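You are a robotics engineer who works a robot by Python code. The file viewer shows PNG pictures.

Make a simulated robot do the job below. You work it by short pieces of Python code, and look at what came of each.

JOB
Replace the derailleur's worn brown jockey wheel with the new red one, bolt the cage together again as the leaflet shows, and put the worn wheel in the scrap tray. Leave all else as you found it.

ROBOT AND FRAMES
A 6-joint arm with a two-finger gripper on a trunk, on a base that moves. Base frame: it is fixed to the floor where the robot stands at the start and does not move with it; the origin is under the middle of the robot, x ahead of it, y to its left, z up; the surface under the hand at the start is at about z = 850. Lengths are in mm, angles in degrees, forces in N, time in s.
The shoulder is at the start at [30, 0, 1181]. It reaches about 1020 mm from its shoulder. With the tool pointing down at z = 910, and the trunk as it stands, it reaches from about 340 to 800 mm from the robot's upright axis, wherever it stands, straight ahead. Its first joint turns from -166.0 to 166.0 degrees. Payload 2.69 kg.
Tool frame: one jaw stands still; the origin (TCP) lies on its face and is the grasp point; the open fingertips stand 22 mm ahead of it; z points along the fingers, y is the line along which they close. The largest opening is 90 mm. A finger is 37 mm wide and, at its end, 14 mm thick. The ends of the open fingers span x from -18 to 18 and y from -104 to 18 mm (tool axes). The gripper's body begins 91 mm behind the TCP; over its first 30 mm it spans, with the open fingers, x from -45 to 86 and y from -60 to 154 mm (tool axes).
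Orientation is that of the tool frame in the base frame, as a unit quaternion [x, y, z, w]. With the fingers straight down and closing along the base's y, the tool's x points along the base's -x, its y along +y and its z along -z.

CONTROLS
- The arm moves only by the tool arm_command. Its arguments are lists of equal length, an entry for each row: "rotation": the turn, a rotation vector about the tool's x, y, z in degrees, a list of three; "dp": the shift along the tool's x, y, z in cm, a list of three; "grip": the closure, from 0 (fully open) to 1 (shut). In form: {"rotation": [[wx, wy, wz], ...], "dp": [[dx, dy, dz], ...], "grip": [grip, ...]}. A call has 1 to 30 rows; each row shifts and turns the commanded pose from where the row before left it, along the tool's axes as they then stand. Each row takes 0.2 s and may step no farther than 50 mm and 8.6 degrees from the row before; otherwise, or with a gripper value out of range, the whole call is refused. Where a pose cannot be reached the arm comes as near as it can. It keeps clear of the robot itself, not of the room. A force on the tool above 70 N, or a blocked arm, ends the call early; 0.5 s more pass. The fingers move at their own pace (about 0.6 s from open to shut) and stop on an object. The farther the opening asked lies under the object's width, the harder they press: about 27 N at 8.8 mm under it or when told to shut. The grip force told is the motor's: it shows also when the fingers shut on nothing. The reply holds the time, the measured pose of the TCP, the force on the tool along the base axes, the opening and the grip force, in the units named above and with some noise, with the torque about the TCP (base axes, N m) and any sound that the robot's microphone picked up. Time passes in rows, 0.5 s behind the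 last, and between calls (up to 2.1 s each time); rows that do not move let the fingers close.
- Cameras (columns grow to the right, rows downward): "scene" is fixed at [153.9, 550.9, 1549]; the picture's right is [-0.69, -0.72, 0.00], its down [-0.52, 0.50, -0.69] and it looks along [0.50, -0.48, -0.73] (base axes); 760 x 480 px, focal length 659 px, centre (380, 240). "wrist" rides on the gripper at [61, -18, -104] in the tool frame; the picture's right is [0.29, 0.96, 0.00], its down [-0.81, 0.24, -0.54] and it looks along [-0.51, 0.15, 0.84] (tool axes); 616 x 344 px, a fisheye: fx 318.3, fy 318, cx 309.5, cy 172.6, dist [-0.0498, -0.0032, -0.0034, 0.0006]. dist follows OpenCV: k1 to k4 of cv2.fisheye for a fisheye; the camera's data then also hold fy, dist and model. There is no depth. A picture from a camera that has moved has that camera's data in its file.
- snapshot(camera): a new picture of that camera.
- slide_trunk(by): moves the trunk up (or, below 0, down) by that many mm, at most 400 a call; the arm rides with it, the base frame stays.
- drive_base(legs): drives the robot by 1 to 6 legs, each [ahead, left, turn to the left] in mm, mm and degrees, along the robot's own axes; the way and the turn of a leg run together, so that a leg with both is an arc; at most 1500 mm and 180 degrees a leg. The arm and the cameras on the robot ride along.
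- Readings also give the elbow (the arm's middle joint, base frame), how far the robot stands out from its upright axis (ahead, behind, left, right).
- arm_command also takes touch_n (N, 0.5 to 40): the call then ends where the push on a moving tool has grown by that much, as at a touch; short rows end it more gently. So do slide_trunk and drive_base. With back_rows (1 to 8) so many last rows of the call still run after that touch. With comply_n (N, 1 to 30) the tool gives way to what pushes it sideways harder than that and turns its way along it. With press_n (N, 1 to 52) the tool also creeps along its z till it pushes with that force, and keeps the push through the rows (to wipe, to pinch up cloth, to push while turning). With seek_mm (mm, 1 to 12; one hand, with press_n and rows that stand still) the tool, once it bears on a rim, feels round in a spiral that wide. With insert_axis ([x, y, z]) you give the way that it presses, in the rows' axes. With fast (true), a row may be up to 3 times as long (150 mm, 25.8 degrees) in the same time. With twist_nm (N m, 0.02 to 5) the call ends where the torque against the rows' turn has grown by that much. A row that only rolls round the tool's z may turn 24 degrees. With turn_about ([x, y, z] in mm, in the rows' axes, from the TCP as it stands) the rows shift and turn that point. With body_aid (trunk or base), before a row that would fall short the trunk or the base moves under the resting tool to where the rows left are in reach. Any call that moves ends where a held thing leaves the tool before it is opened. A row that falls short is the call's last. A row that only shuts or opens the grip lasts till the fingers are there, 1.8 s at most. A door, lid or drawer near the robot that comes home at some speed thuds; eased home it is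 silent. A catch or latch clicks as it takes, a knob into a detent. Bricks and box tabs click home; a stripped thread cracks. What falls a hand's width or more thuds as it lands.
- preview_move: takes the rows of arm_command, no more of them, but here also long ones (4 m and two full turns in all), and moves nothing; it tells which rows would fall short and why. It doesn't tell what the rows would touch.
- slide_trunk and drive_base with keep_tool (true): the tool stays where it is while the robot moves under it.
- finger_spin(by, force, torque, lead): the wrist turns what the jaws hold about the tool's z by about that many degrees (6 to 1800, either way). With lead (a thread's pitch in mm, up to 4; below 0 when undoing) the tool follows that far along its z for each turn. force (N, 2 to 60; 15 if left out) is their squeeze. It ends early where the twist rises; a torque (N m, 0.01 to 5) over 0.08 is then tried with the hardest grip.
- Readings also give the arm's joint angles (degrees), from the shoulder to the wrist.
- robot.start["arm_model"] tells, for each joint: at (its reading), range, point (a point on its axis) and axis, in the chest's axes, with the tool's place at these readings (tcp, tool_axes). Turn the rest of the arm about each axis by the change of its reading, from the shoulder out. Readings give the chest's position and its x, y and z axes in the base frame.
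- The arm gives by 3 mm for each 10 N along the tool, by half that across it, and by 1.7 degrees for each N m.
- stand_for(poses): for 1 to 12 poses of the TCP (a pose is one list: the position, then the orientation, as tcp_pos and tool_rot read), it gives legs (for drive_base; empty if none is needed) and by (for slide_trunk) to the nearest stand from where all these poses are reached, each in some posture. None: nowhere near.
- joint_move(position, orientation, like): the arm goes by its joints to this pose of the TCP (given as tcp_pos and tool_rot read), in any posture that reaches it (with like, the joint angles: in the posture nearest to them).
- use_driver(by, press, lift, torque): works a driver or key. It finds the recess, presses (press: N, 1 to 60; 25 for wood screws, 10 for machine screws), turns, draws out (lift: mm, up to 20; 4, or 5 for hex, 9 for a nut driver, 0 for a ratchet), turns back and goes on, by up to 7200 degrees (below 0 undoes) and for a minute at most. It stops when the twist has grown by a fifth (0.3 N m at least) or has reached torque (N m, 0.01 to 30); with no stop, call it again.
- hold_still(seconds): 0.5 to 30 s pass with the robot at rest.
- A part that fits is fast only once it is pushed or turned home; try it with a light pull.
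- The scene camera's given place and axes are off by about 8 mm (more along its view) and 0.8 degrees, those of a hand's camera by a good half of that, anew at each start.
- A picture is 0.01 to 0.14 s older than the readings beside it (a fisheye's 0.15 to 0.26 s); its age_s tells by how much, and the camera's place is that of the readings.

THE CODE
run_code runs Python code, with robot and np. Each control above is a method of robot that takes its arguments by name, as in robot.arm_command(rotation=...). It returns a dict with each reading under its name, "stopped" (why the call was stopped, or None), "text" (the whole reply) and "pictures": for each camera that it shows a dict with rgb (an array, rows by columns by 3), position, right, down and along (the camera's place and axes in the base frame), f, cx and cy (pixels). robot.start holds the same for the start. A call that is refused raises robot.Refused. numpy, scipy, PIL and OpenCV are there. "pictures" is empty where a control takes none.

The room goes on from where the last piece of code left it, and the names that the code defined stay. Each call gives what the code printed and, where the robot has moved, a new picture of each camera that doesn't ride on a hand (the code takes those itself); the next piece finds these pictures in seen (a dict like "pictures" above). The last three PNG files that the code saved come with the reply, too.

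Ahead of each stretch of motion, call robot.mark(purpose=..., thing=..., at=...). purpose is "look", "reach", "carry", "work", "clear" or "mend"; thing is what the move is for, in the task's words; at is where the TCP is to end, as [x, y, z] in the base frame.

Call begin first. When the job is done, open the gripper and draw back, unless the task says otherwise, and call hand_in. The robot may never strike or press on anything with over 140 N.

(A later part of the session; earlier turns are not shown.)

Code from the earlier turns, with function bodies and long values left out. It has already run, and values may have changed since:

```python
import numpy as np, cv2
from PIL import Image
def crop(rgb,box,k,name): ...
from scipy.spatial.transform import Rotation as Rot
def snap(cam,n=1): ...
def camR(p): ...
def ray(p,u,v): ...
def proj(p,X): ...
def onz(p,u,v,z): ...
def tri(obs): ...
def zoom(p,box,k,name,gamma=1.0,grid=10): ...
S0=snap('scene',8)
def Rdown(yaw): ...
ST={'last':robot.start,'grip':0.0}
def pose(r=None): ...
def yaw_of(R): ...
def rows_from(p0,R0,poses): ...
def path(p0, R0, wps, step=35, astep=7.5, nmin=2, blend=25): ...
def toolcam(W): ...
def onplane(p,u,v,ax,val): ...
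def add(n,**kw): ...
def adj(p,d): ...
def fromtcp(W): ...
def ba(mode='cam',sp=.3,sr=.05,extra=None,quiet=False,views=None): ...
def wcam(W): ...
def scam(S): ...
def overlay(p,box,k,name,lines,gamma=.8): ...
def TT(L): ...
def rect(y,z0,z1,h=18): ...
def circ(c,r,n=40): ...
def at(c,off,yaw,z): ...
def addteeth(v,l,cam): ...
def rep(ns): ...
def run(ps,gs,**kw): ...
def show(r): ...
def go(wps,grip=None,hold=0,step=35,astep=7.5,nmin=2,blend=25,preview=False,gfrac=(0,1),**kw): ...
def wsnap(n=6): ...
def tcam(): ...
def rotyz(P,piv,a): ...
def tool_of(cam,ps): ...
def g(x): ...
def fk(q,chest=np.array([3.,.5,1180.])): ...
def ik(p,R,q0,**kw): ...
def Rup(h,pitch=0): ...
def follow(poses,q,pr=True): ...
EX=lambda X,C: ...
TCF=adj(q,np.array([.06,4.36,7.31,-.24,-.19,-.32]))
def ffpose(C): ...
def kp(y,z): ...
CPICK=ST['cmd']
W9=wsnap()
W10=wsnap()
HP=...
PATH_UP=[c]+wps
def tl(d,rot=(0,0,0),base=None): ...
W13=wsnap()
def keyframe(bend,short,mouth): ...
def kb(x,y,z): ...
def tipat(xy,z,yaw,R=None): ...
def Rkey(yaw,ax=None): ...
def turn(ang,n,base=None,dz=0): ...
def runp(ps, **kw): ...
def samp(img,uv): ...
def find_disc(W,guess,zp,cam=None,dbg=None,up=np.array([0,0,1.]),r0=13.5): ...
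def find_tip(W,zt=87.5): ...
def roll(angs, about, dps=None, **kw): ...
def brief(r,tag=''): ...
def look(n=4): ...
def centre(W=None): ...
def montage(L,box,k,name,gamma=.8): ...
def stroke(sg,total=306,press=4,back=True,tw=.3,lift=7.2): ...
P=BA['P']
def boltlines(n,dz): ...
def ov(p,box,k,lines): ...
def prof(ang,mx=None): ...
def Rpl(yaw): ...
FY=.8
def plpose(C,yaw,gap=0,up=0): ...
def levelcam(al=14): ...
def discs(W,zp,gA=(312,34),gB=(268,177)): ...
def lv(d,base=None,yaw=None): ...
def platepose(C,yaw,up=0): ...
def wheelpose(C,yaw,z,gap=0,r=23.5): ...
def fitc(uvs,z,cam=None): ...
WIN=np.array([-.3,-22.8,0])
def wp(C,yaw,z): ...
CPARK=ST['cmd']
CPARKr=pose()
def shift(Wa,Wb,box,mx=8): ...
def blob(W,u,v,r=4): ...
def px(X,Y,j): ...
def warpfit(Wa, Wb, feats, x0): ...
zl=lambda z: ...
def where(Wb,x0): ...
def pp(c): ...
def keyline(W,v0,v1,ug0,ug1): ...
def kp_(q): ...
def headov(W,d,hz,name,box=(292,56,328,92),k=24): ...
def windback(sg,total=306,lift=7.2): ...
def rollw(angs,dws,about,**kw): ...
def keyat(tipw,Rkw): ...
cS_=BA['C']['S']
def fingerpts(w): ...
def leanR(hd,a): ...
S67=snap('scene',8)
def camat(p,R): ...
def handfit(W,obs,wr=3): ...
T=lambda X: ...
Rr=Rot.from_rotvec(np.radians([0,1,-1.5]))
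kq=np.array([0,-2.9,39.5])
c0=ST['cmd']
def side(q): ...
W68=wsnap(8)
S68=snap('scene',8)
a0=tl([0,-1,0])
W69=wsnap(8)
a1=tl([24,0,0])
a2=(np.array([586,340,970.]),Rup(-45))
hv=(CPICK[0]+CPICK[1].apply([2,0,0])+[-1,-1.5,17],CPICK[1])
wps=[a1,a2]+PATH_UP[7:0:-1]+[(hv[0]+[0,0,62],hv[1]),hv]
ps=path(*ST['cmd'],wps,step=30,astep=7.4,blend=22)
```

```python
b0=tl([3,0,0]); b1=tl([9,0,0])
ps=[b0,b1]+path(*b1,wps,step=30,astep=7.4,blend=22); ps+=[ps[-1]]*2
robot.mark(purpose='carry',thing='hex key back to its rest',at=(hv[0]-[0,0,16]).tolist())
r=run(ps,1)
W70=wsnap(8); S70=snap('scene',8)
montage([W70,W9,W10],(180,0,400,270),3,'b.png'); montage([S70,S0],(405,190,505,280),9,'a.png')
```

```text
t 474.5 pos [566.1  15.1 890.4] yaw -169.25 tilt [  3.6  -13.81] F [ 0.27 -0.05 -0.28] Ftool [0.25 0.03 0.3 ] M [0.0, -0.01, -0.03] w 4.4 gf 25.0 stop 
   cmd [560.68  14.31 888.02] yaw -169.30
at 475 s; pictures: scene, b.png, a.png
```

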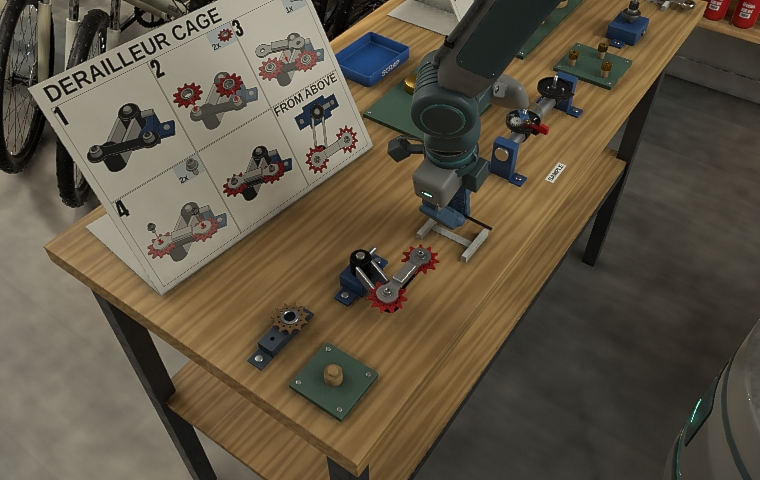

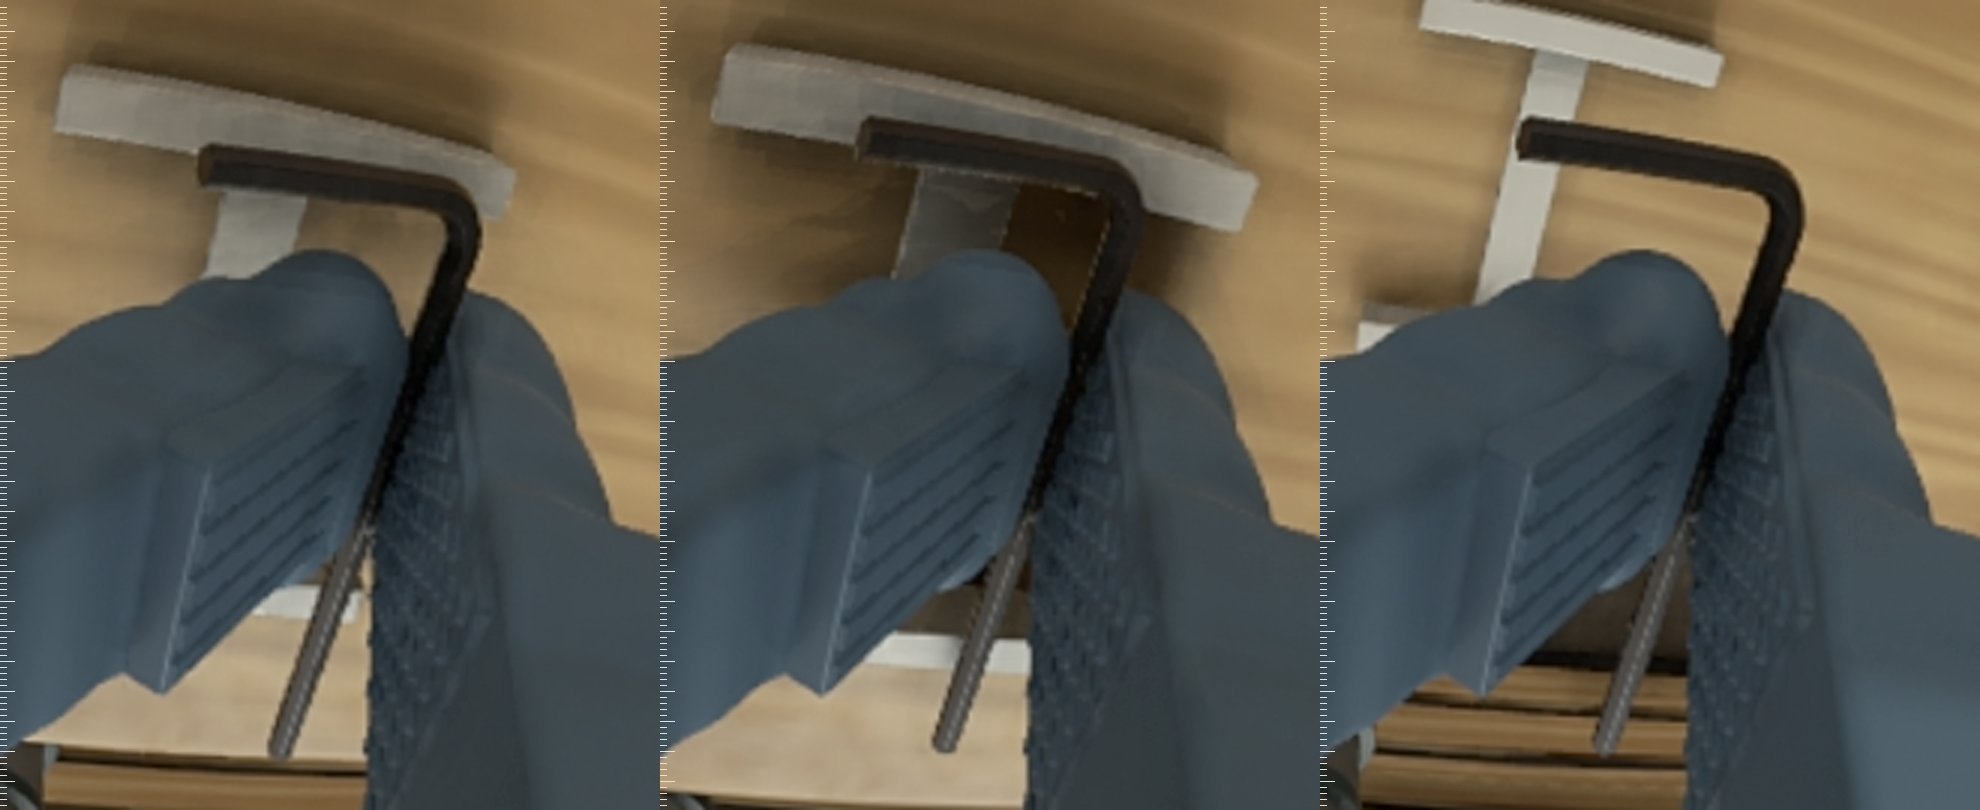

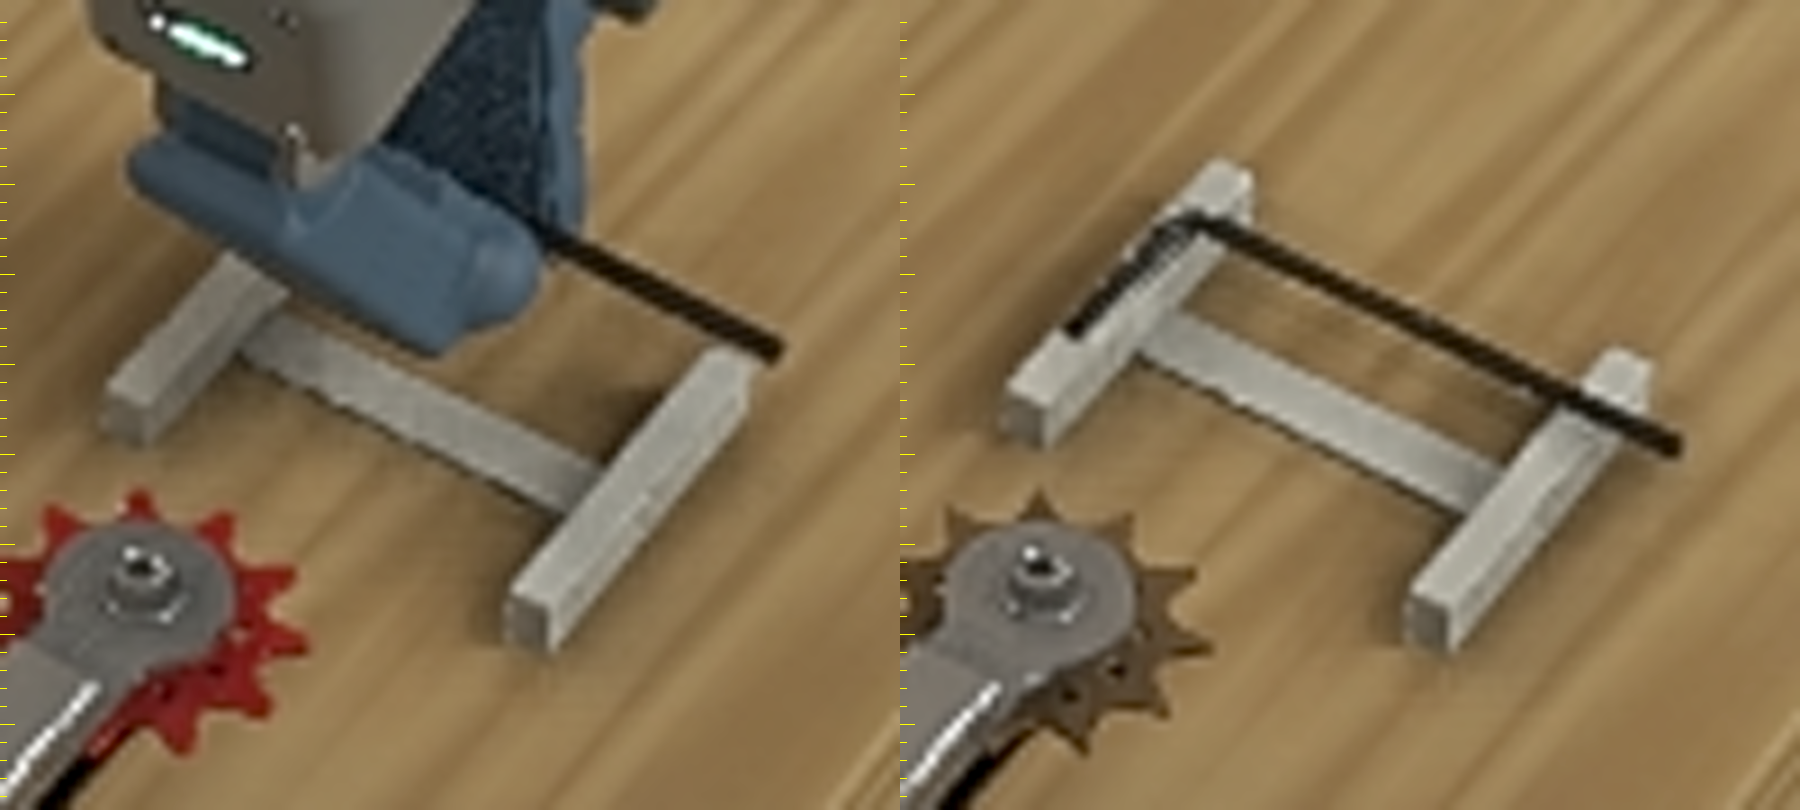

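```python
names=['fr1','fr2','fr4','fr3']
o70=[(202.8,21.5),(198.2,43.2),(351.5,57),(347.5,72)]; o9=[(202.8,14.5),(196.5,40),(379,59),(373,76.8)]
for W_,oo,kb in ((W70,o70,(338,66.5)),(W9,o9,(339.5,59))):
    ph_,Rh_=handfit(W_,[(P[n],np.array(u)) for n,u in zip(names,oo)],wr=6)
    b_=onplane(TCF,*kb,2,7); print(ph_.round(1),np.degrees(Rh_.apply([0,0,1])[:2]),'bend',b_.round(1),(ph_+Rh_.apply(b_)).round(1),'tip',(ph_+Rh_.apply(b_-[92,0,0])).round(1))
print((P['fr1']+P['fr2'])/2,(P['fr3']+P['fr4'])/2)
```

```text
[-2.13  1.33  1.64 -0.01 -0.01 -0.03] [-0.8  1.6  0.7 -2.   0.9 -0.4 -0.8  0.9]
[564.   16.4 892. ] [  3.6  -13.83] bend [32.1  1.2  7. ] [596.1  19.7 886.1] tip [505.8   2.2 884.6]
[-1.68  1.79  0.12 -0.   -0.01  0.06] [-1.5  2.1  1.3 -1.7  0.7 -0.8 -0.4  0.3]
[558.5  16.  871.1] [  2.31 -13.73] bend [34.8  0.8  7. ] [593.2  19.9 864.4] tip [502.7   3.  864.8]
[585.01  67.06 862.14] [596.37   4.69 862.62]
at 475 s; pictures: none, as the robot has not moved
```

```python
p0,R0=ST['cmd']; R1=R0*Rot.from_euler('y',-1,degrees=True)
ps=[(p0+np.array([-2.0,.3,0])*min(1,z/12)-[0,0,z],R0*Rot.from_euler('y',-min(1,z/12),degrees=True)) for z in (4,9,13.5,16.5,18.5,20,21.2,22.4,23.6)]
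r=run(ps,1,touch_n=2.5)
W71=wsnap(8); S71=snap('scene',8)
montage([W71,W9],(180,0,400,270),4,'b.png'); montage([S71,S0],(405,190,505,280),9,'a.png')
```

```text
t 476.6 pos [564.1  14.9 870.7] yaw -169.13 tilt [  2.69 -13.9 ] F [ 0.4  0.6 -0.3] Ftool [ 0.51 -0.57  0.16] M [-0.02, 0.0, 0.01] w 4.4 gf 24.6 stop stopped in row 8: the force on the tool changed by as much as was aske
   cmd [558.68  14.61 870.72] yaw -169.30
at 477 s; pictures: scene, b.png, a.png
```

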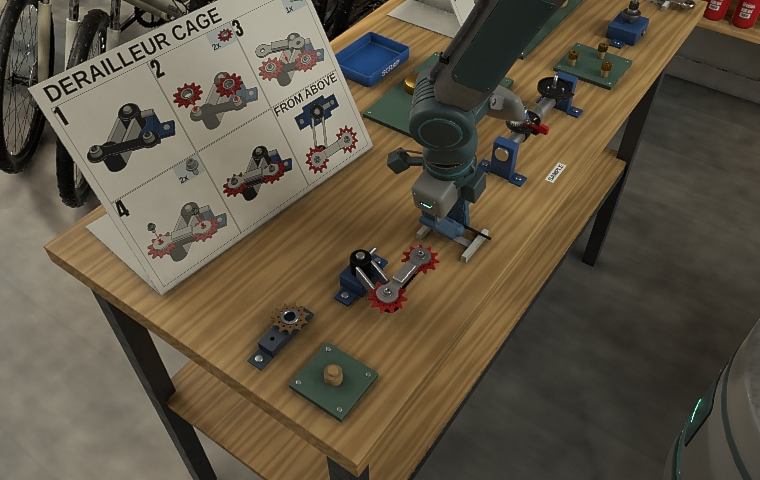

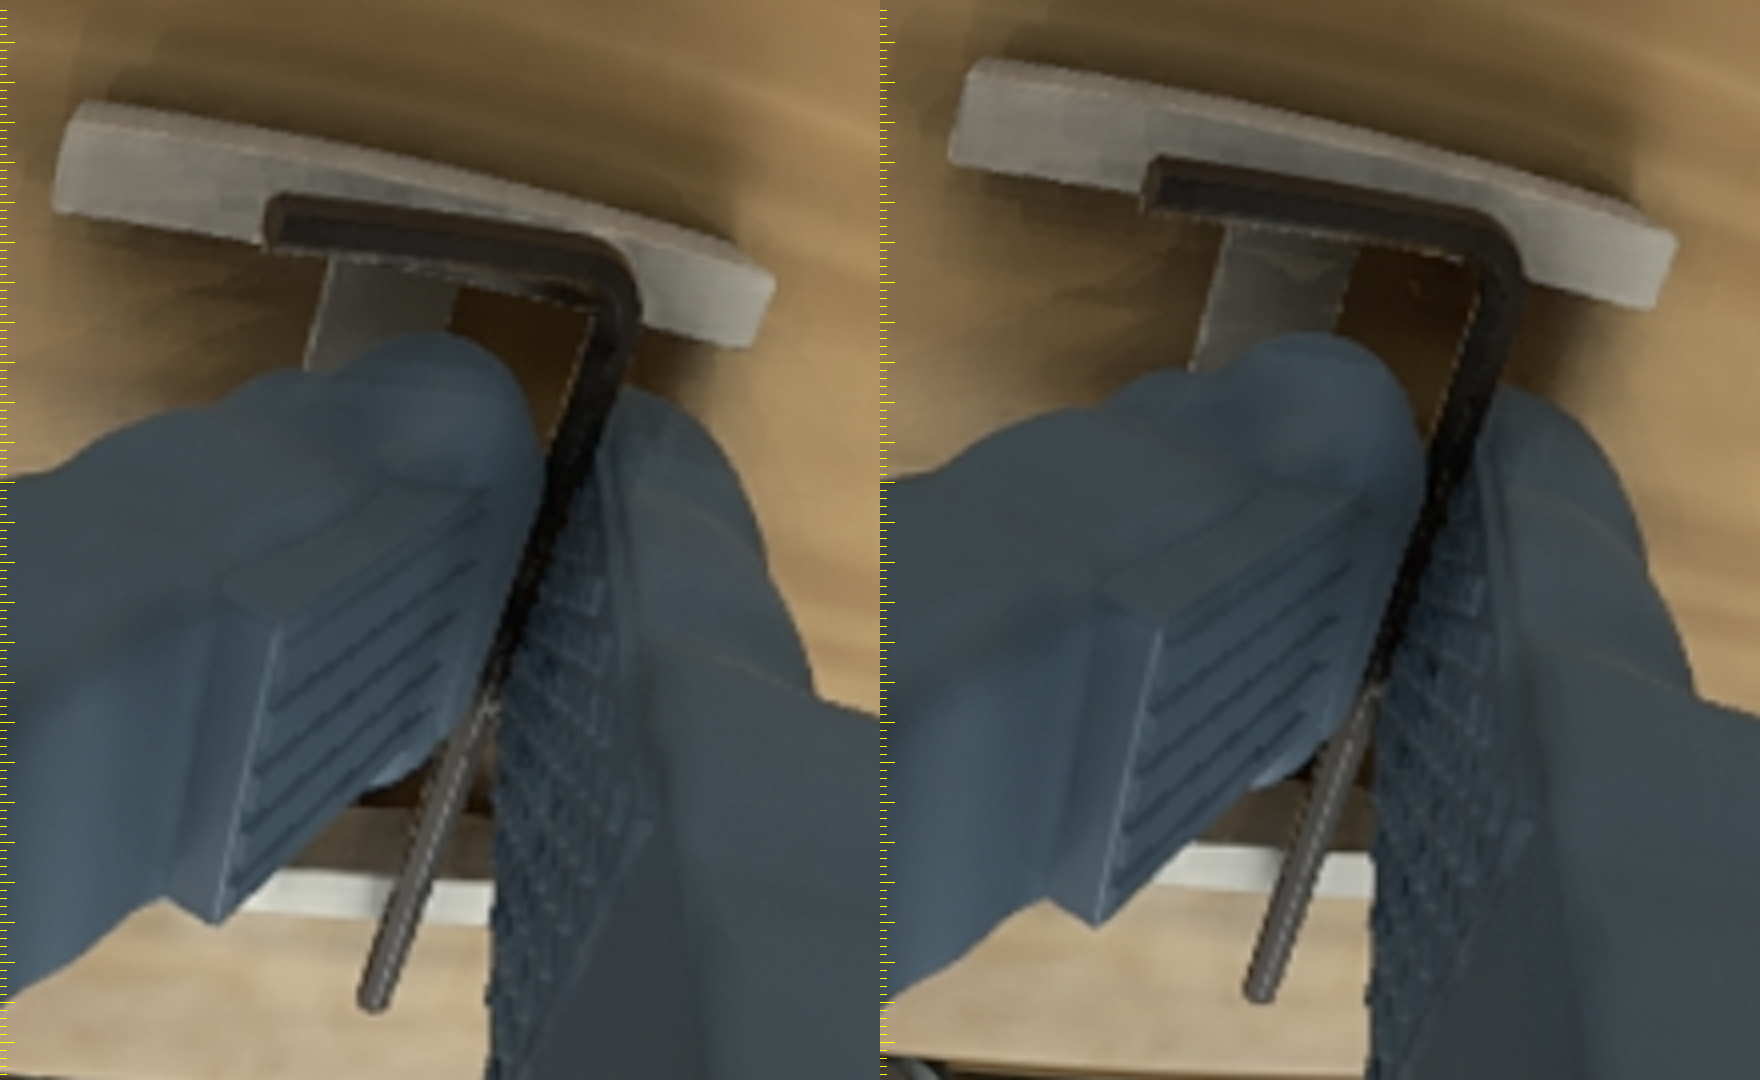

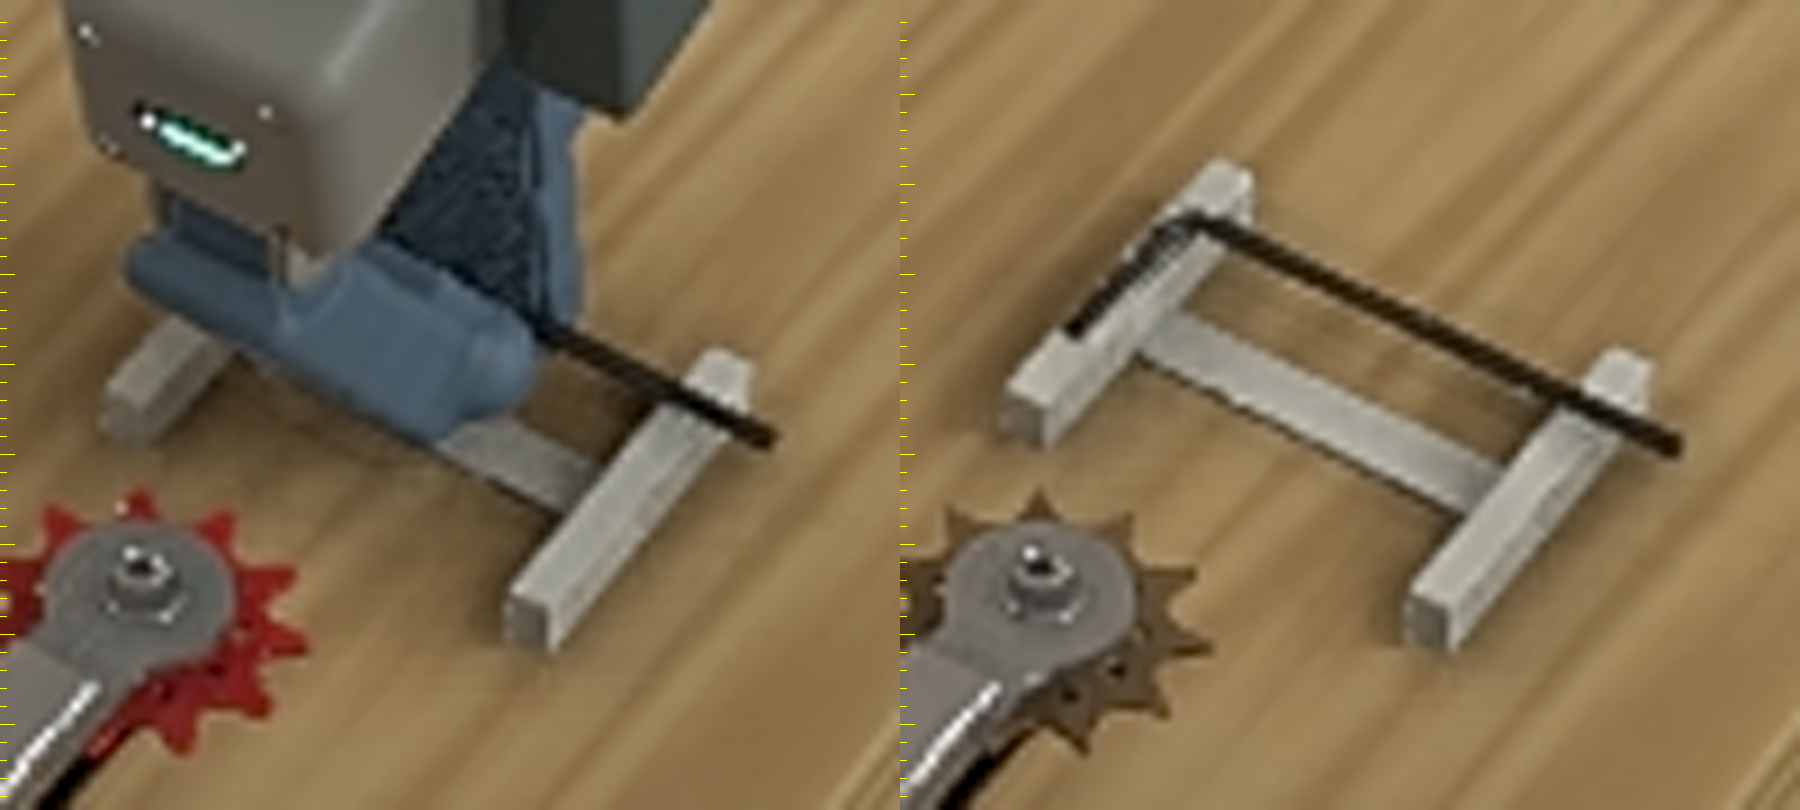

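```python
print(WIN,FY,pp(CPARK),pp(CPARKr) if isinstance(CPARKr,tuple) else CPARKr)
c0=ST['cmd']
robot.mark(purpose='clear',thing='hex key (on its rest)',at=tl([0,1.5,-30])[0].tolist())
r=run([c0,c0,tl([0,1.5,-2]),tl([0,2,-10])],[.88,.88,.88,.88],quiet=True); brief(r)
hv=(CPARK[0]+CPARK[1].apply([0,3,0])+[-1.5,0,42],CPARK[1])
wps=[tl([0,2,-40],base=c0),(np.array([560,40,965.]),Rpl(178)),(np.array([566,170,985.]),Rdown(135)*Rot.from_euler('x',-5,degrees=True)),(hv[0]+[0,-8,48],Rdown(103)),hv]
robot.mark(purpose='reach',thing='worn brown jockey wheel',at=CPARK[0].tolist())
ps=path(*ST['cmd'],wps,step=30,astep=7.4,blend=25)
for p_,R_ in ps:
    X=p_+R_.apply(fingerpts(57)); i=np.argmin(X[:,2]); print(p_.round(0),X[i].round(0))
r=go(wps,grip=.36,gfrac=(.3,.75),step=30,astep=7.4,blend=25,hold=2)
W72=wsnap(8); S72=snap('scene',8)
zoom(W72,(150,0,400,220),5,'b.png'); montage([S72,S0],(405,190,505,280),9,'a.png')
```

```text
[ -0.3 -22.8   0. ] 0.8 (array([567.78, 292.24, 877.09]), np.float64(100.6), array([0., 0.])) (array([570.4, 290.9, 877.1]), np.float64(100.71), array([ 0.35, -0.29]))
 t 478 z 881.9 yaw -169 tilt [  2.6 -13.9] F [-0.5, 0.0, -0.1] Mz 0.0 w 10.7  []
[558.  18. 891.] [563.  91. 851.]
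[558.  24. 914.] [563.  97. 873.]
[559.  32. 941.] [573. 105. 901.]
[560.  44. 964.] [546. 116. 924.]
[561.  65. 969.] [557. 139. 930.]
[562.  86. 972.] [567. 161. 935.]
[563. 107. 975.] [578. 182. 940.]
[564. 128. 979.] [588. 202. 946.]
[565. 149. 982.] [598. 220. 951.]
[566. 171. 984.] [608. 238. 955.]
[565. 196. 981.] [616. 257. 954.]
[565. 221. 977.] [623. 276. 951.]
[564. 246. 973.] [629. 294. 949.]
[564. 271. 969.] [634. 311. 946.]
[563. 286. 952.] [558. 303. 930.]
[563. 290. 930.] [558. 307. 908.]
[563. 292. 919.] [558. 309. 897.]
t 482.0 pos [568.7 293.6 917.4] yaw 100.71 tilt [ 0.91 -0.16] F [-0.03  0.06 -0.05] Ftool [-0.06  0.02  0.05] M [-0.04, 0.02, 0.05] w 57.3 gf 0.0 stop 
   cmd [563.33 291.69 919.09] yaw 100.60
at 482 s; pictures: scene, b.png, a.png
```

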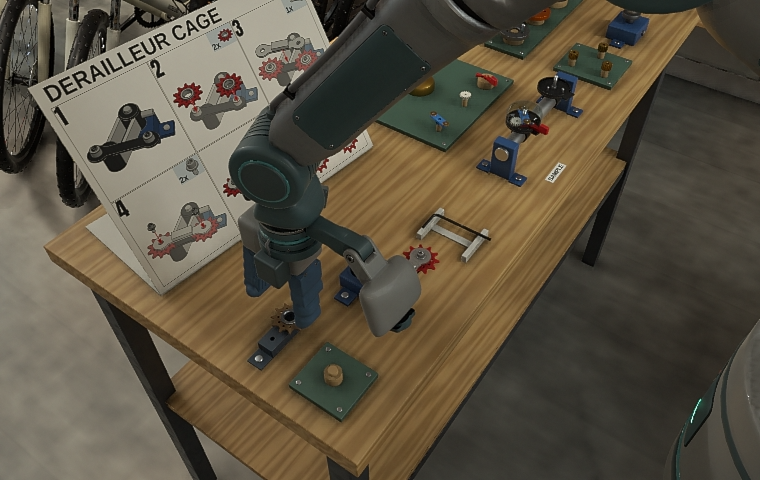

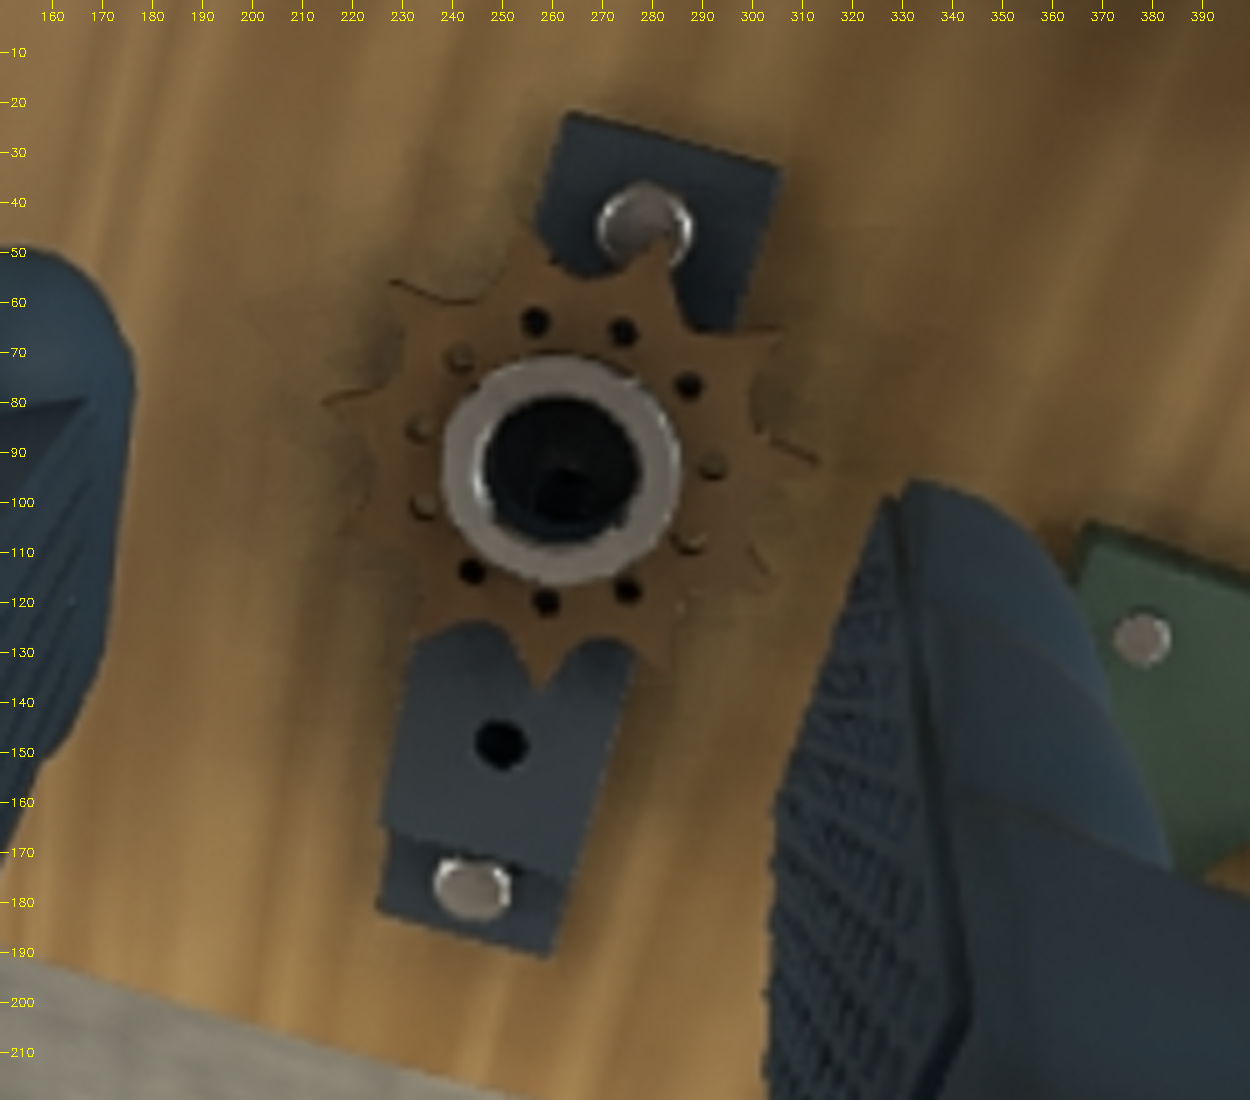

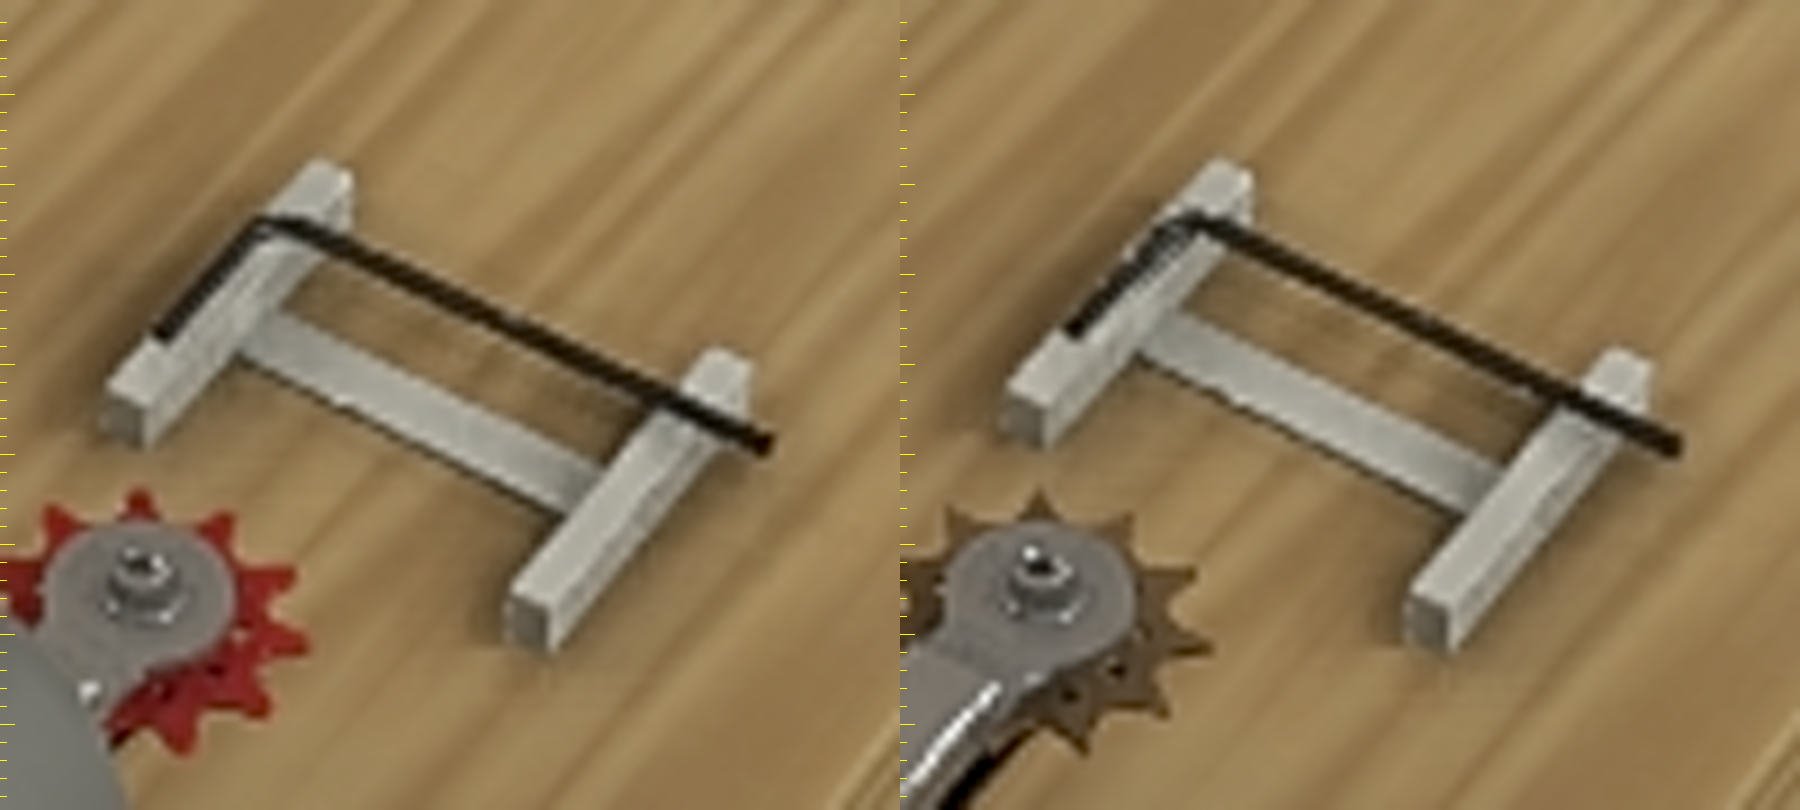

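```python
c_,A_,e_=fitc([(237.8,93),(285.6,93.5),(261.5,70.5),(261.5,116),(244.5,77),(278.5,110)],43.8); print(c_,e_)
for q in ((214.5,80),(313.5,92),(304,114.5),(228,56),(306,65)): print(onplane(TCF,*q,2,46.5).round(1))
zoom(S67,(290,0,520,170),6,'a.png')
Image.fromarray(S0['rgb']).resize((1520,960),Image.BICUBIC).save('b.png')
print(r['text'])
```

```text
[  1.35 -23.75  11.66] 0.047181090462435904
[  1.6 -48.5  46.5]
[ 8.3  0.1 46.5]
[-4.4 -0.9 46.5]
[ 15.1 -44.3  46.5]
[20.3 -7.2 46.5]
time_s: 482.0
tcp_pos: [568.7, 293.6, 917.4]
tool_rot: [0.77, -0.638, 0.007, -0.004]
wrist_force: [0.1, -0.3, 1.4]
mean force: [-0.03, 0.06, -0.05]
moment: [-0.04, 0.02, 0.05]
gripper_width: 57.3
grasp_force: 0.0
joint angles: [-28.8, 49.0, 0.0, 90.5, -1.0, 39.5, -71.3]
elbow: [322.6, 161.3, 1416.7]
joints allow a turn about the tool's z of: [240.0, -100.0]
trunk travel left (down, up): [-250.0, 290.0]
robot x, y, heading: [2.6, -0.5, -0.1]
stands out: [646.0, 270.0, 352.0, 270.0]
chest position: [3.3, 1.1, 1179.0]
chest axes: [[1.0, 0.0, -0.0033], [0.0, 1.0, -0.0016], [0.0033, 0.0016, 1.0]]
at 482 s; pictures: a.png, b.png
```

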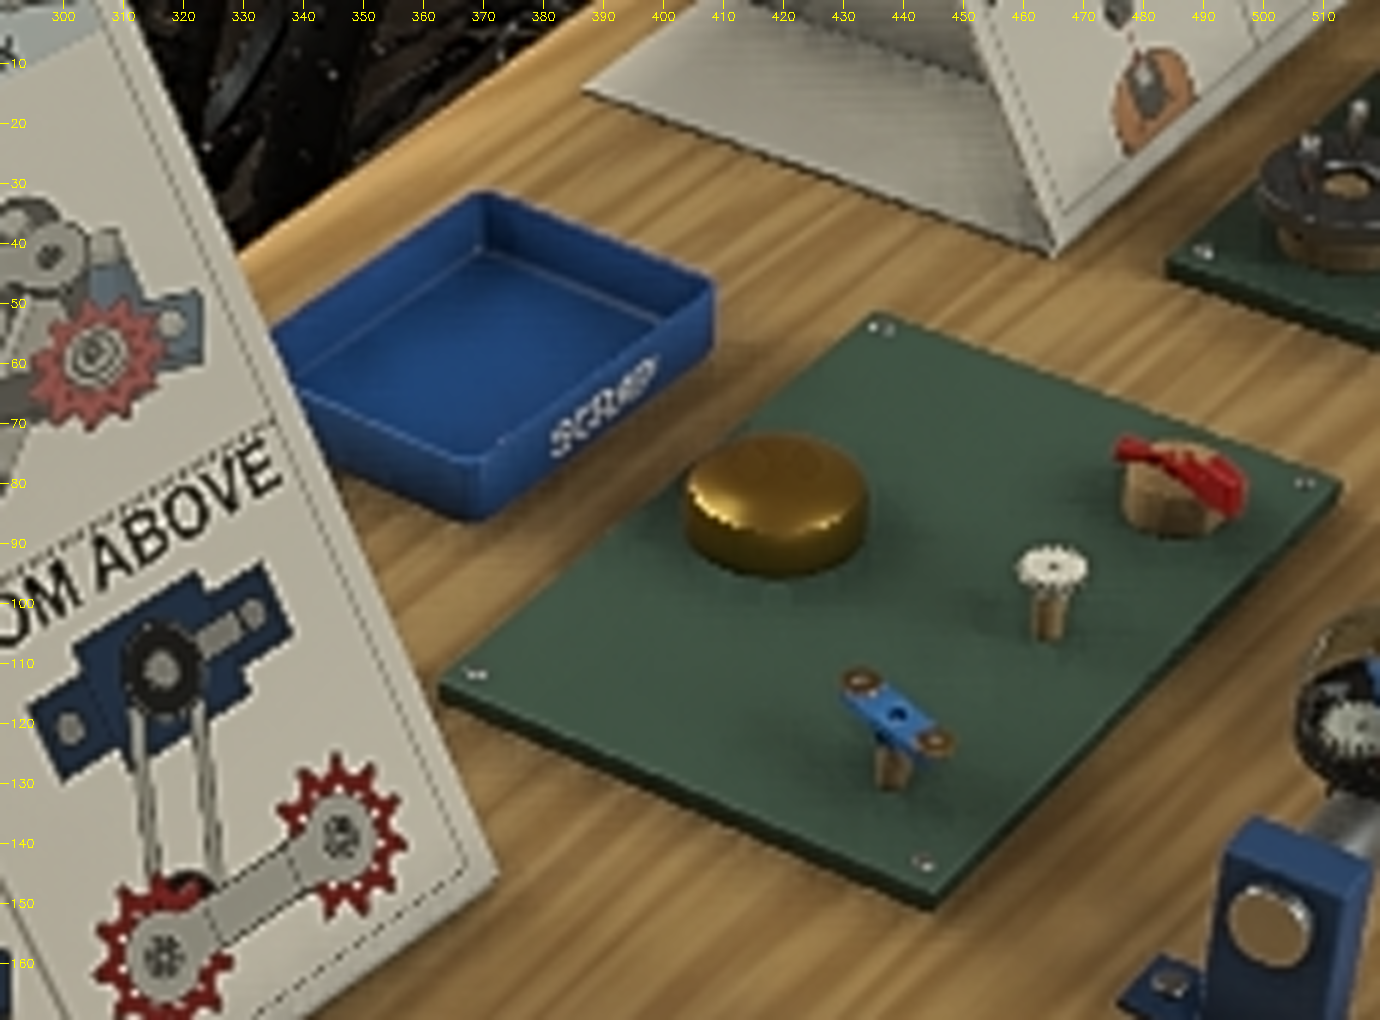

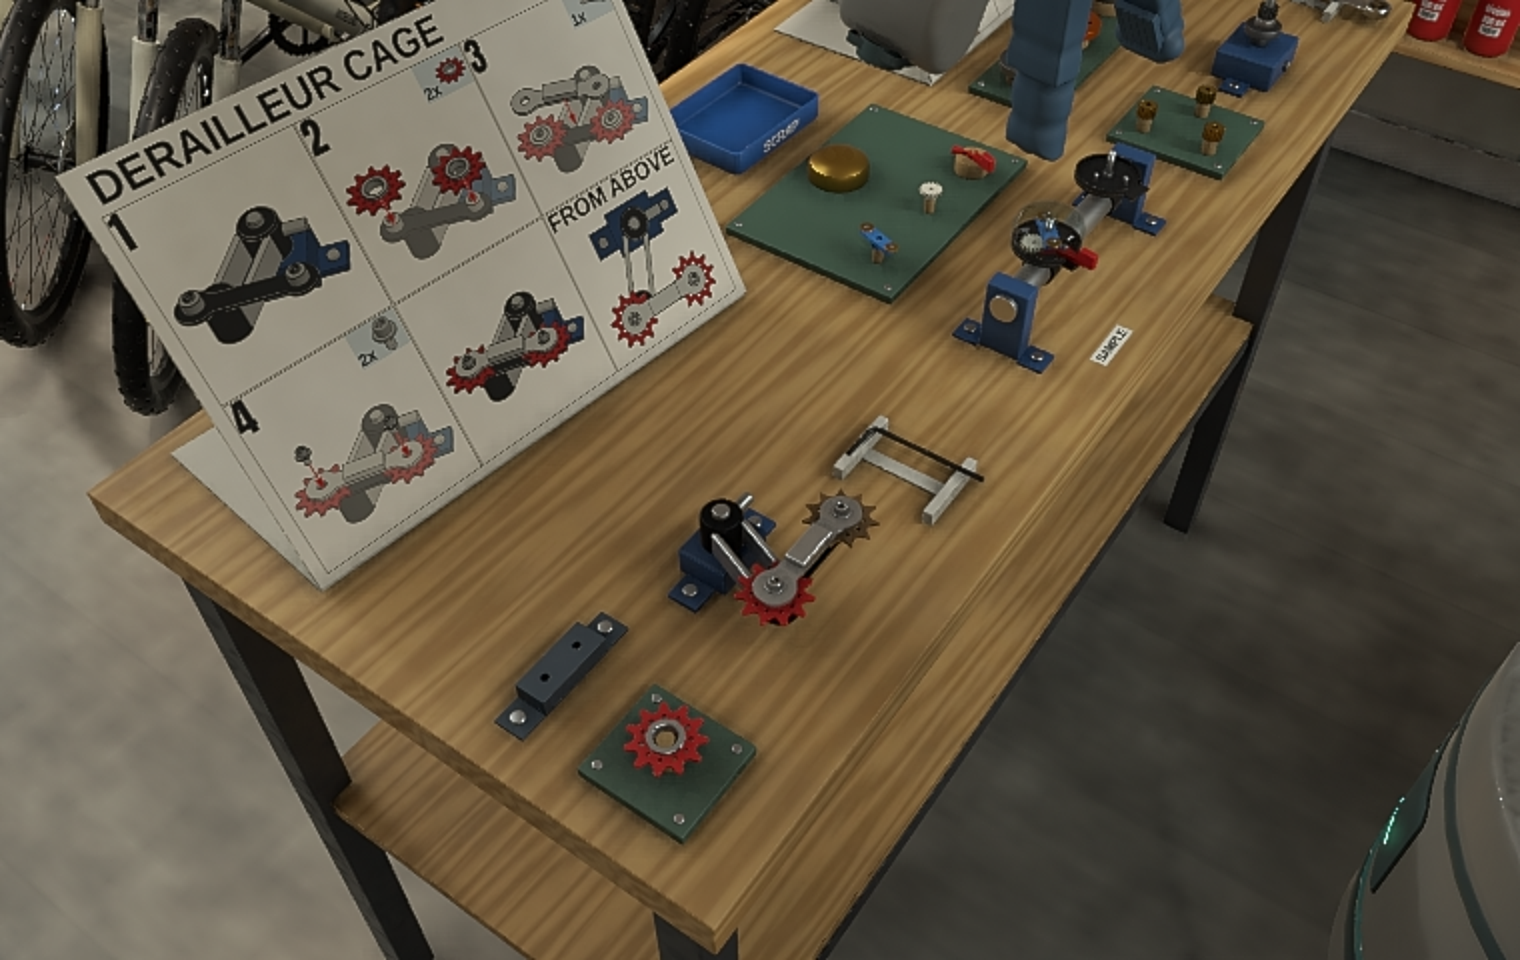

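```python
b1_=onz(cS_,368,86.5,851.5); b2_=onz(cS_,408.7,63.3,851.5); print('bottom corners',b1_,b2_)
for h in (875,880,885,890): print(h,proj(cS_,np.r_[b1_[:2],h]),proj(cS_,np.r_[b2_[:2],h]))
rim=[onz(cS_,u,v,880) for u,v in ((367.5,76.5),(409.8,46.5),(370,30.5))]; print(np.round(rim)); 
TR=(rim[0]+rim[2])/2; print('centre',TR,np.linalg.norm(rim[1]-rim[0]),np.linalg.norm(rim[2]-rim[1]),np.degrees(np.arctan2(*(rim[2]-rim[1])[[1,0]])))
print('leaflet2',onz(cS_,465,42,851.5),onz(cS_,386.5,14.5,851.5),'leaflet1',onz(cS_,372,145.5,851.5),onz(cS_,161,293,851.5),onz(cS_,85,228,851.5))
u_=np.array([np.cos(np.radians(10.5)),np.sin(np.radians(10.5))]); v_=np.array([-u_[1],u_[0]]); print('along,lat',TR[:2]@u_,TR[:2]@v_,'edge',[onz(cS_,u,v,851.5)[:2]@u_ for u,v in ((359,474),(705,2),(550,240))])
# leaflet 1 top corners: along rays, leaning straight back
e_=onz(cS_,372,145.5,851.5)-onz(cS_,161,293,851.5); e_/=np.linalg.norm(e_); A0=onz(cS_,161,293,851.5); d_=ray(cS_,28,88); tt=((A0-cS_['position'])@e_)/(d_@e_); TL=cS_['position']+d_*tt; print('leaflet top left',TL,'top right',TL+onz(cS_,372,145.5,851.5)-A0)
for yaw in (10.5,100.5,190.5):
  for ln in (0,10,20):
    R_=Rot.from_rotvec(-np.radians(ln)*np.r_[v_,0])*Rdown(yaw); p_=np.r_[TR[:2],872]-R_.apply([0,-21,6])
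    s_=robot.stand_for(poses=[list(p_)+list(R_.as_quat()),list(p_+[0,0,80])+list(R_.as_quat())]); print(yaw,ln,p_.round(0),R_.apply([0,0,1]).round(2),s_['text'] if s_ else None)
```

```text
bottom corners [ 912.72 -141.89  851.5 ] [ 913.63 -250.12  851.5 ]
875 [367.72  75.53] [409.    52.46]
880 [367.66  73.16] [409.06  50.11]
885 [367.6   70.77] [409.13  47.75]
890 [367.54  68.37] [409.19  45.38]
[[ 905. -134.  880.]
 [ 921. -260.  880.]
 [1017. -247.  880.]]
centre [ 961.13 -190.47  880.  ] 126.81679432280063 96.55516686447574 8.121265728529936
leaflet2 [ 887.96 -384.54  851.5 ] [1075.86 -349.4   851.5 ] leaflet1 [784.54 -30.18 851.5 ] [759.11 388.19 851.5 ] [944.65 403.95 851.5 ]
along,lat 910.3261725197242 -362.42987119412294 edge [np.float64(448.30085400504134), np.float64(461.85347384961653), np.float64(429.85759759750096)]
leaflet top left [ 915.94  397.73 1107.64] top right [ 941.37  -20.65 1107.64]
10.5 0 [ 957. -170.  878.] [ 0.  0. -1.] legs: [[300.0, -150.0, 0.0]]
by: 0.0
10.5 10 [ 956. -170.  878.] [ 0.17  0.03 -0.98] legs: [[300.0, -150.0, 0.0]]
by: 0.0
10.5 20 [ 955. -170.  878.] [ 0.34  0.06 -0.94] legs: [[225.0, -150.0, 0.0]]
by: 0.0
100.5 0 [ 940. -194.  878.] [ 0.  0. -1.] legs: [[300.0, -150.0, 0.0]]
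by: 0.0
100.5 10 [ 940. -194.  874.] [ 0.17  0.03 -0.98] legs: [[300.0, -150.0, 0.0]]
by: 0.0
100.5 20 [ 940. -194.  870.] [ 0.34  0.06 -0.94] legs: [[225.0, -75.0, 0.0]]
by: 0.0
190.5 0 [ 965. -211.  878.] [ 0.  0. -1.] legs: [[300.0, -150.0, 0.0]]
by: 0.0
190.5 10 [ 964. -211.  878.] [ 0.17  0.03 -0.98] legs: [[300.0, -150.0, 0.0]]
by: 0.0
190.5 20 [ 963. -211.  878.] [ 0.34  0.06 -0.94] legs: [[300.0, -150.0, 0.0]]
by: 0.0
at 482 s; pictures: scene
```

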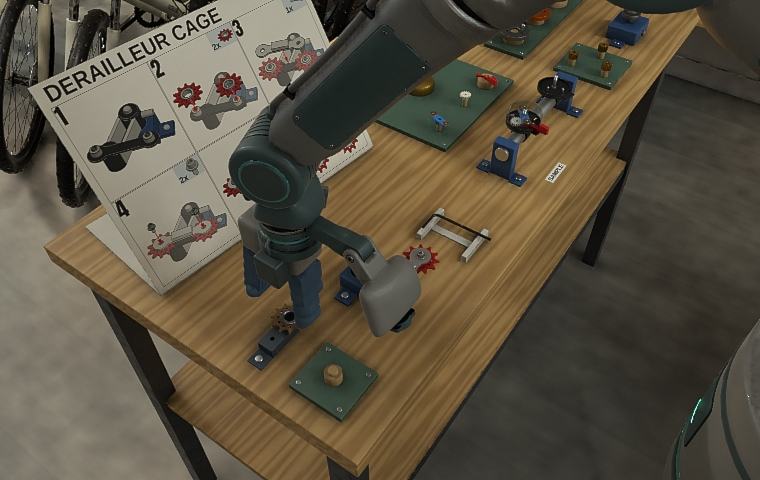

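```python
c0=ST['cmd']
r=go([lv([1.3,.3,20]),lv([1.3,0,39])],step=13,blend=6,hold=1)
W73=wsnap(6); zoom(W73,(130,30,380,250),5,'b.png')
```

```text
t 483.3 pos [568.9 291.3 877.9] yaw 100.88 tilt [ 0.91 -0.16] F [ 0.4 -1.  -0.2] Ftool [ 1.06 -0.2   0.21] M [-0.01, -0.01, -0.03] w 57.3 gf 0.1 stop 
   cmd [563.57 290.41 880.09] yaw 100.60
at 483 s; pictures: scene, b.png
```

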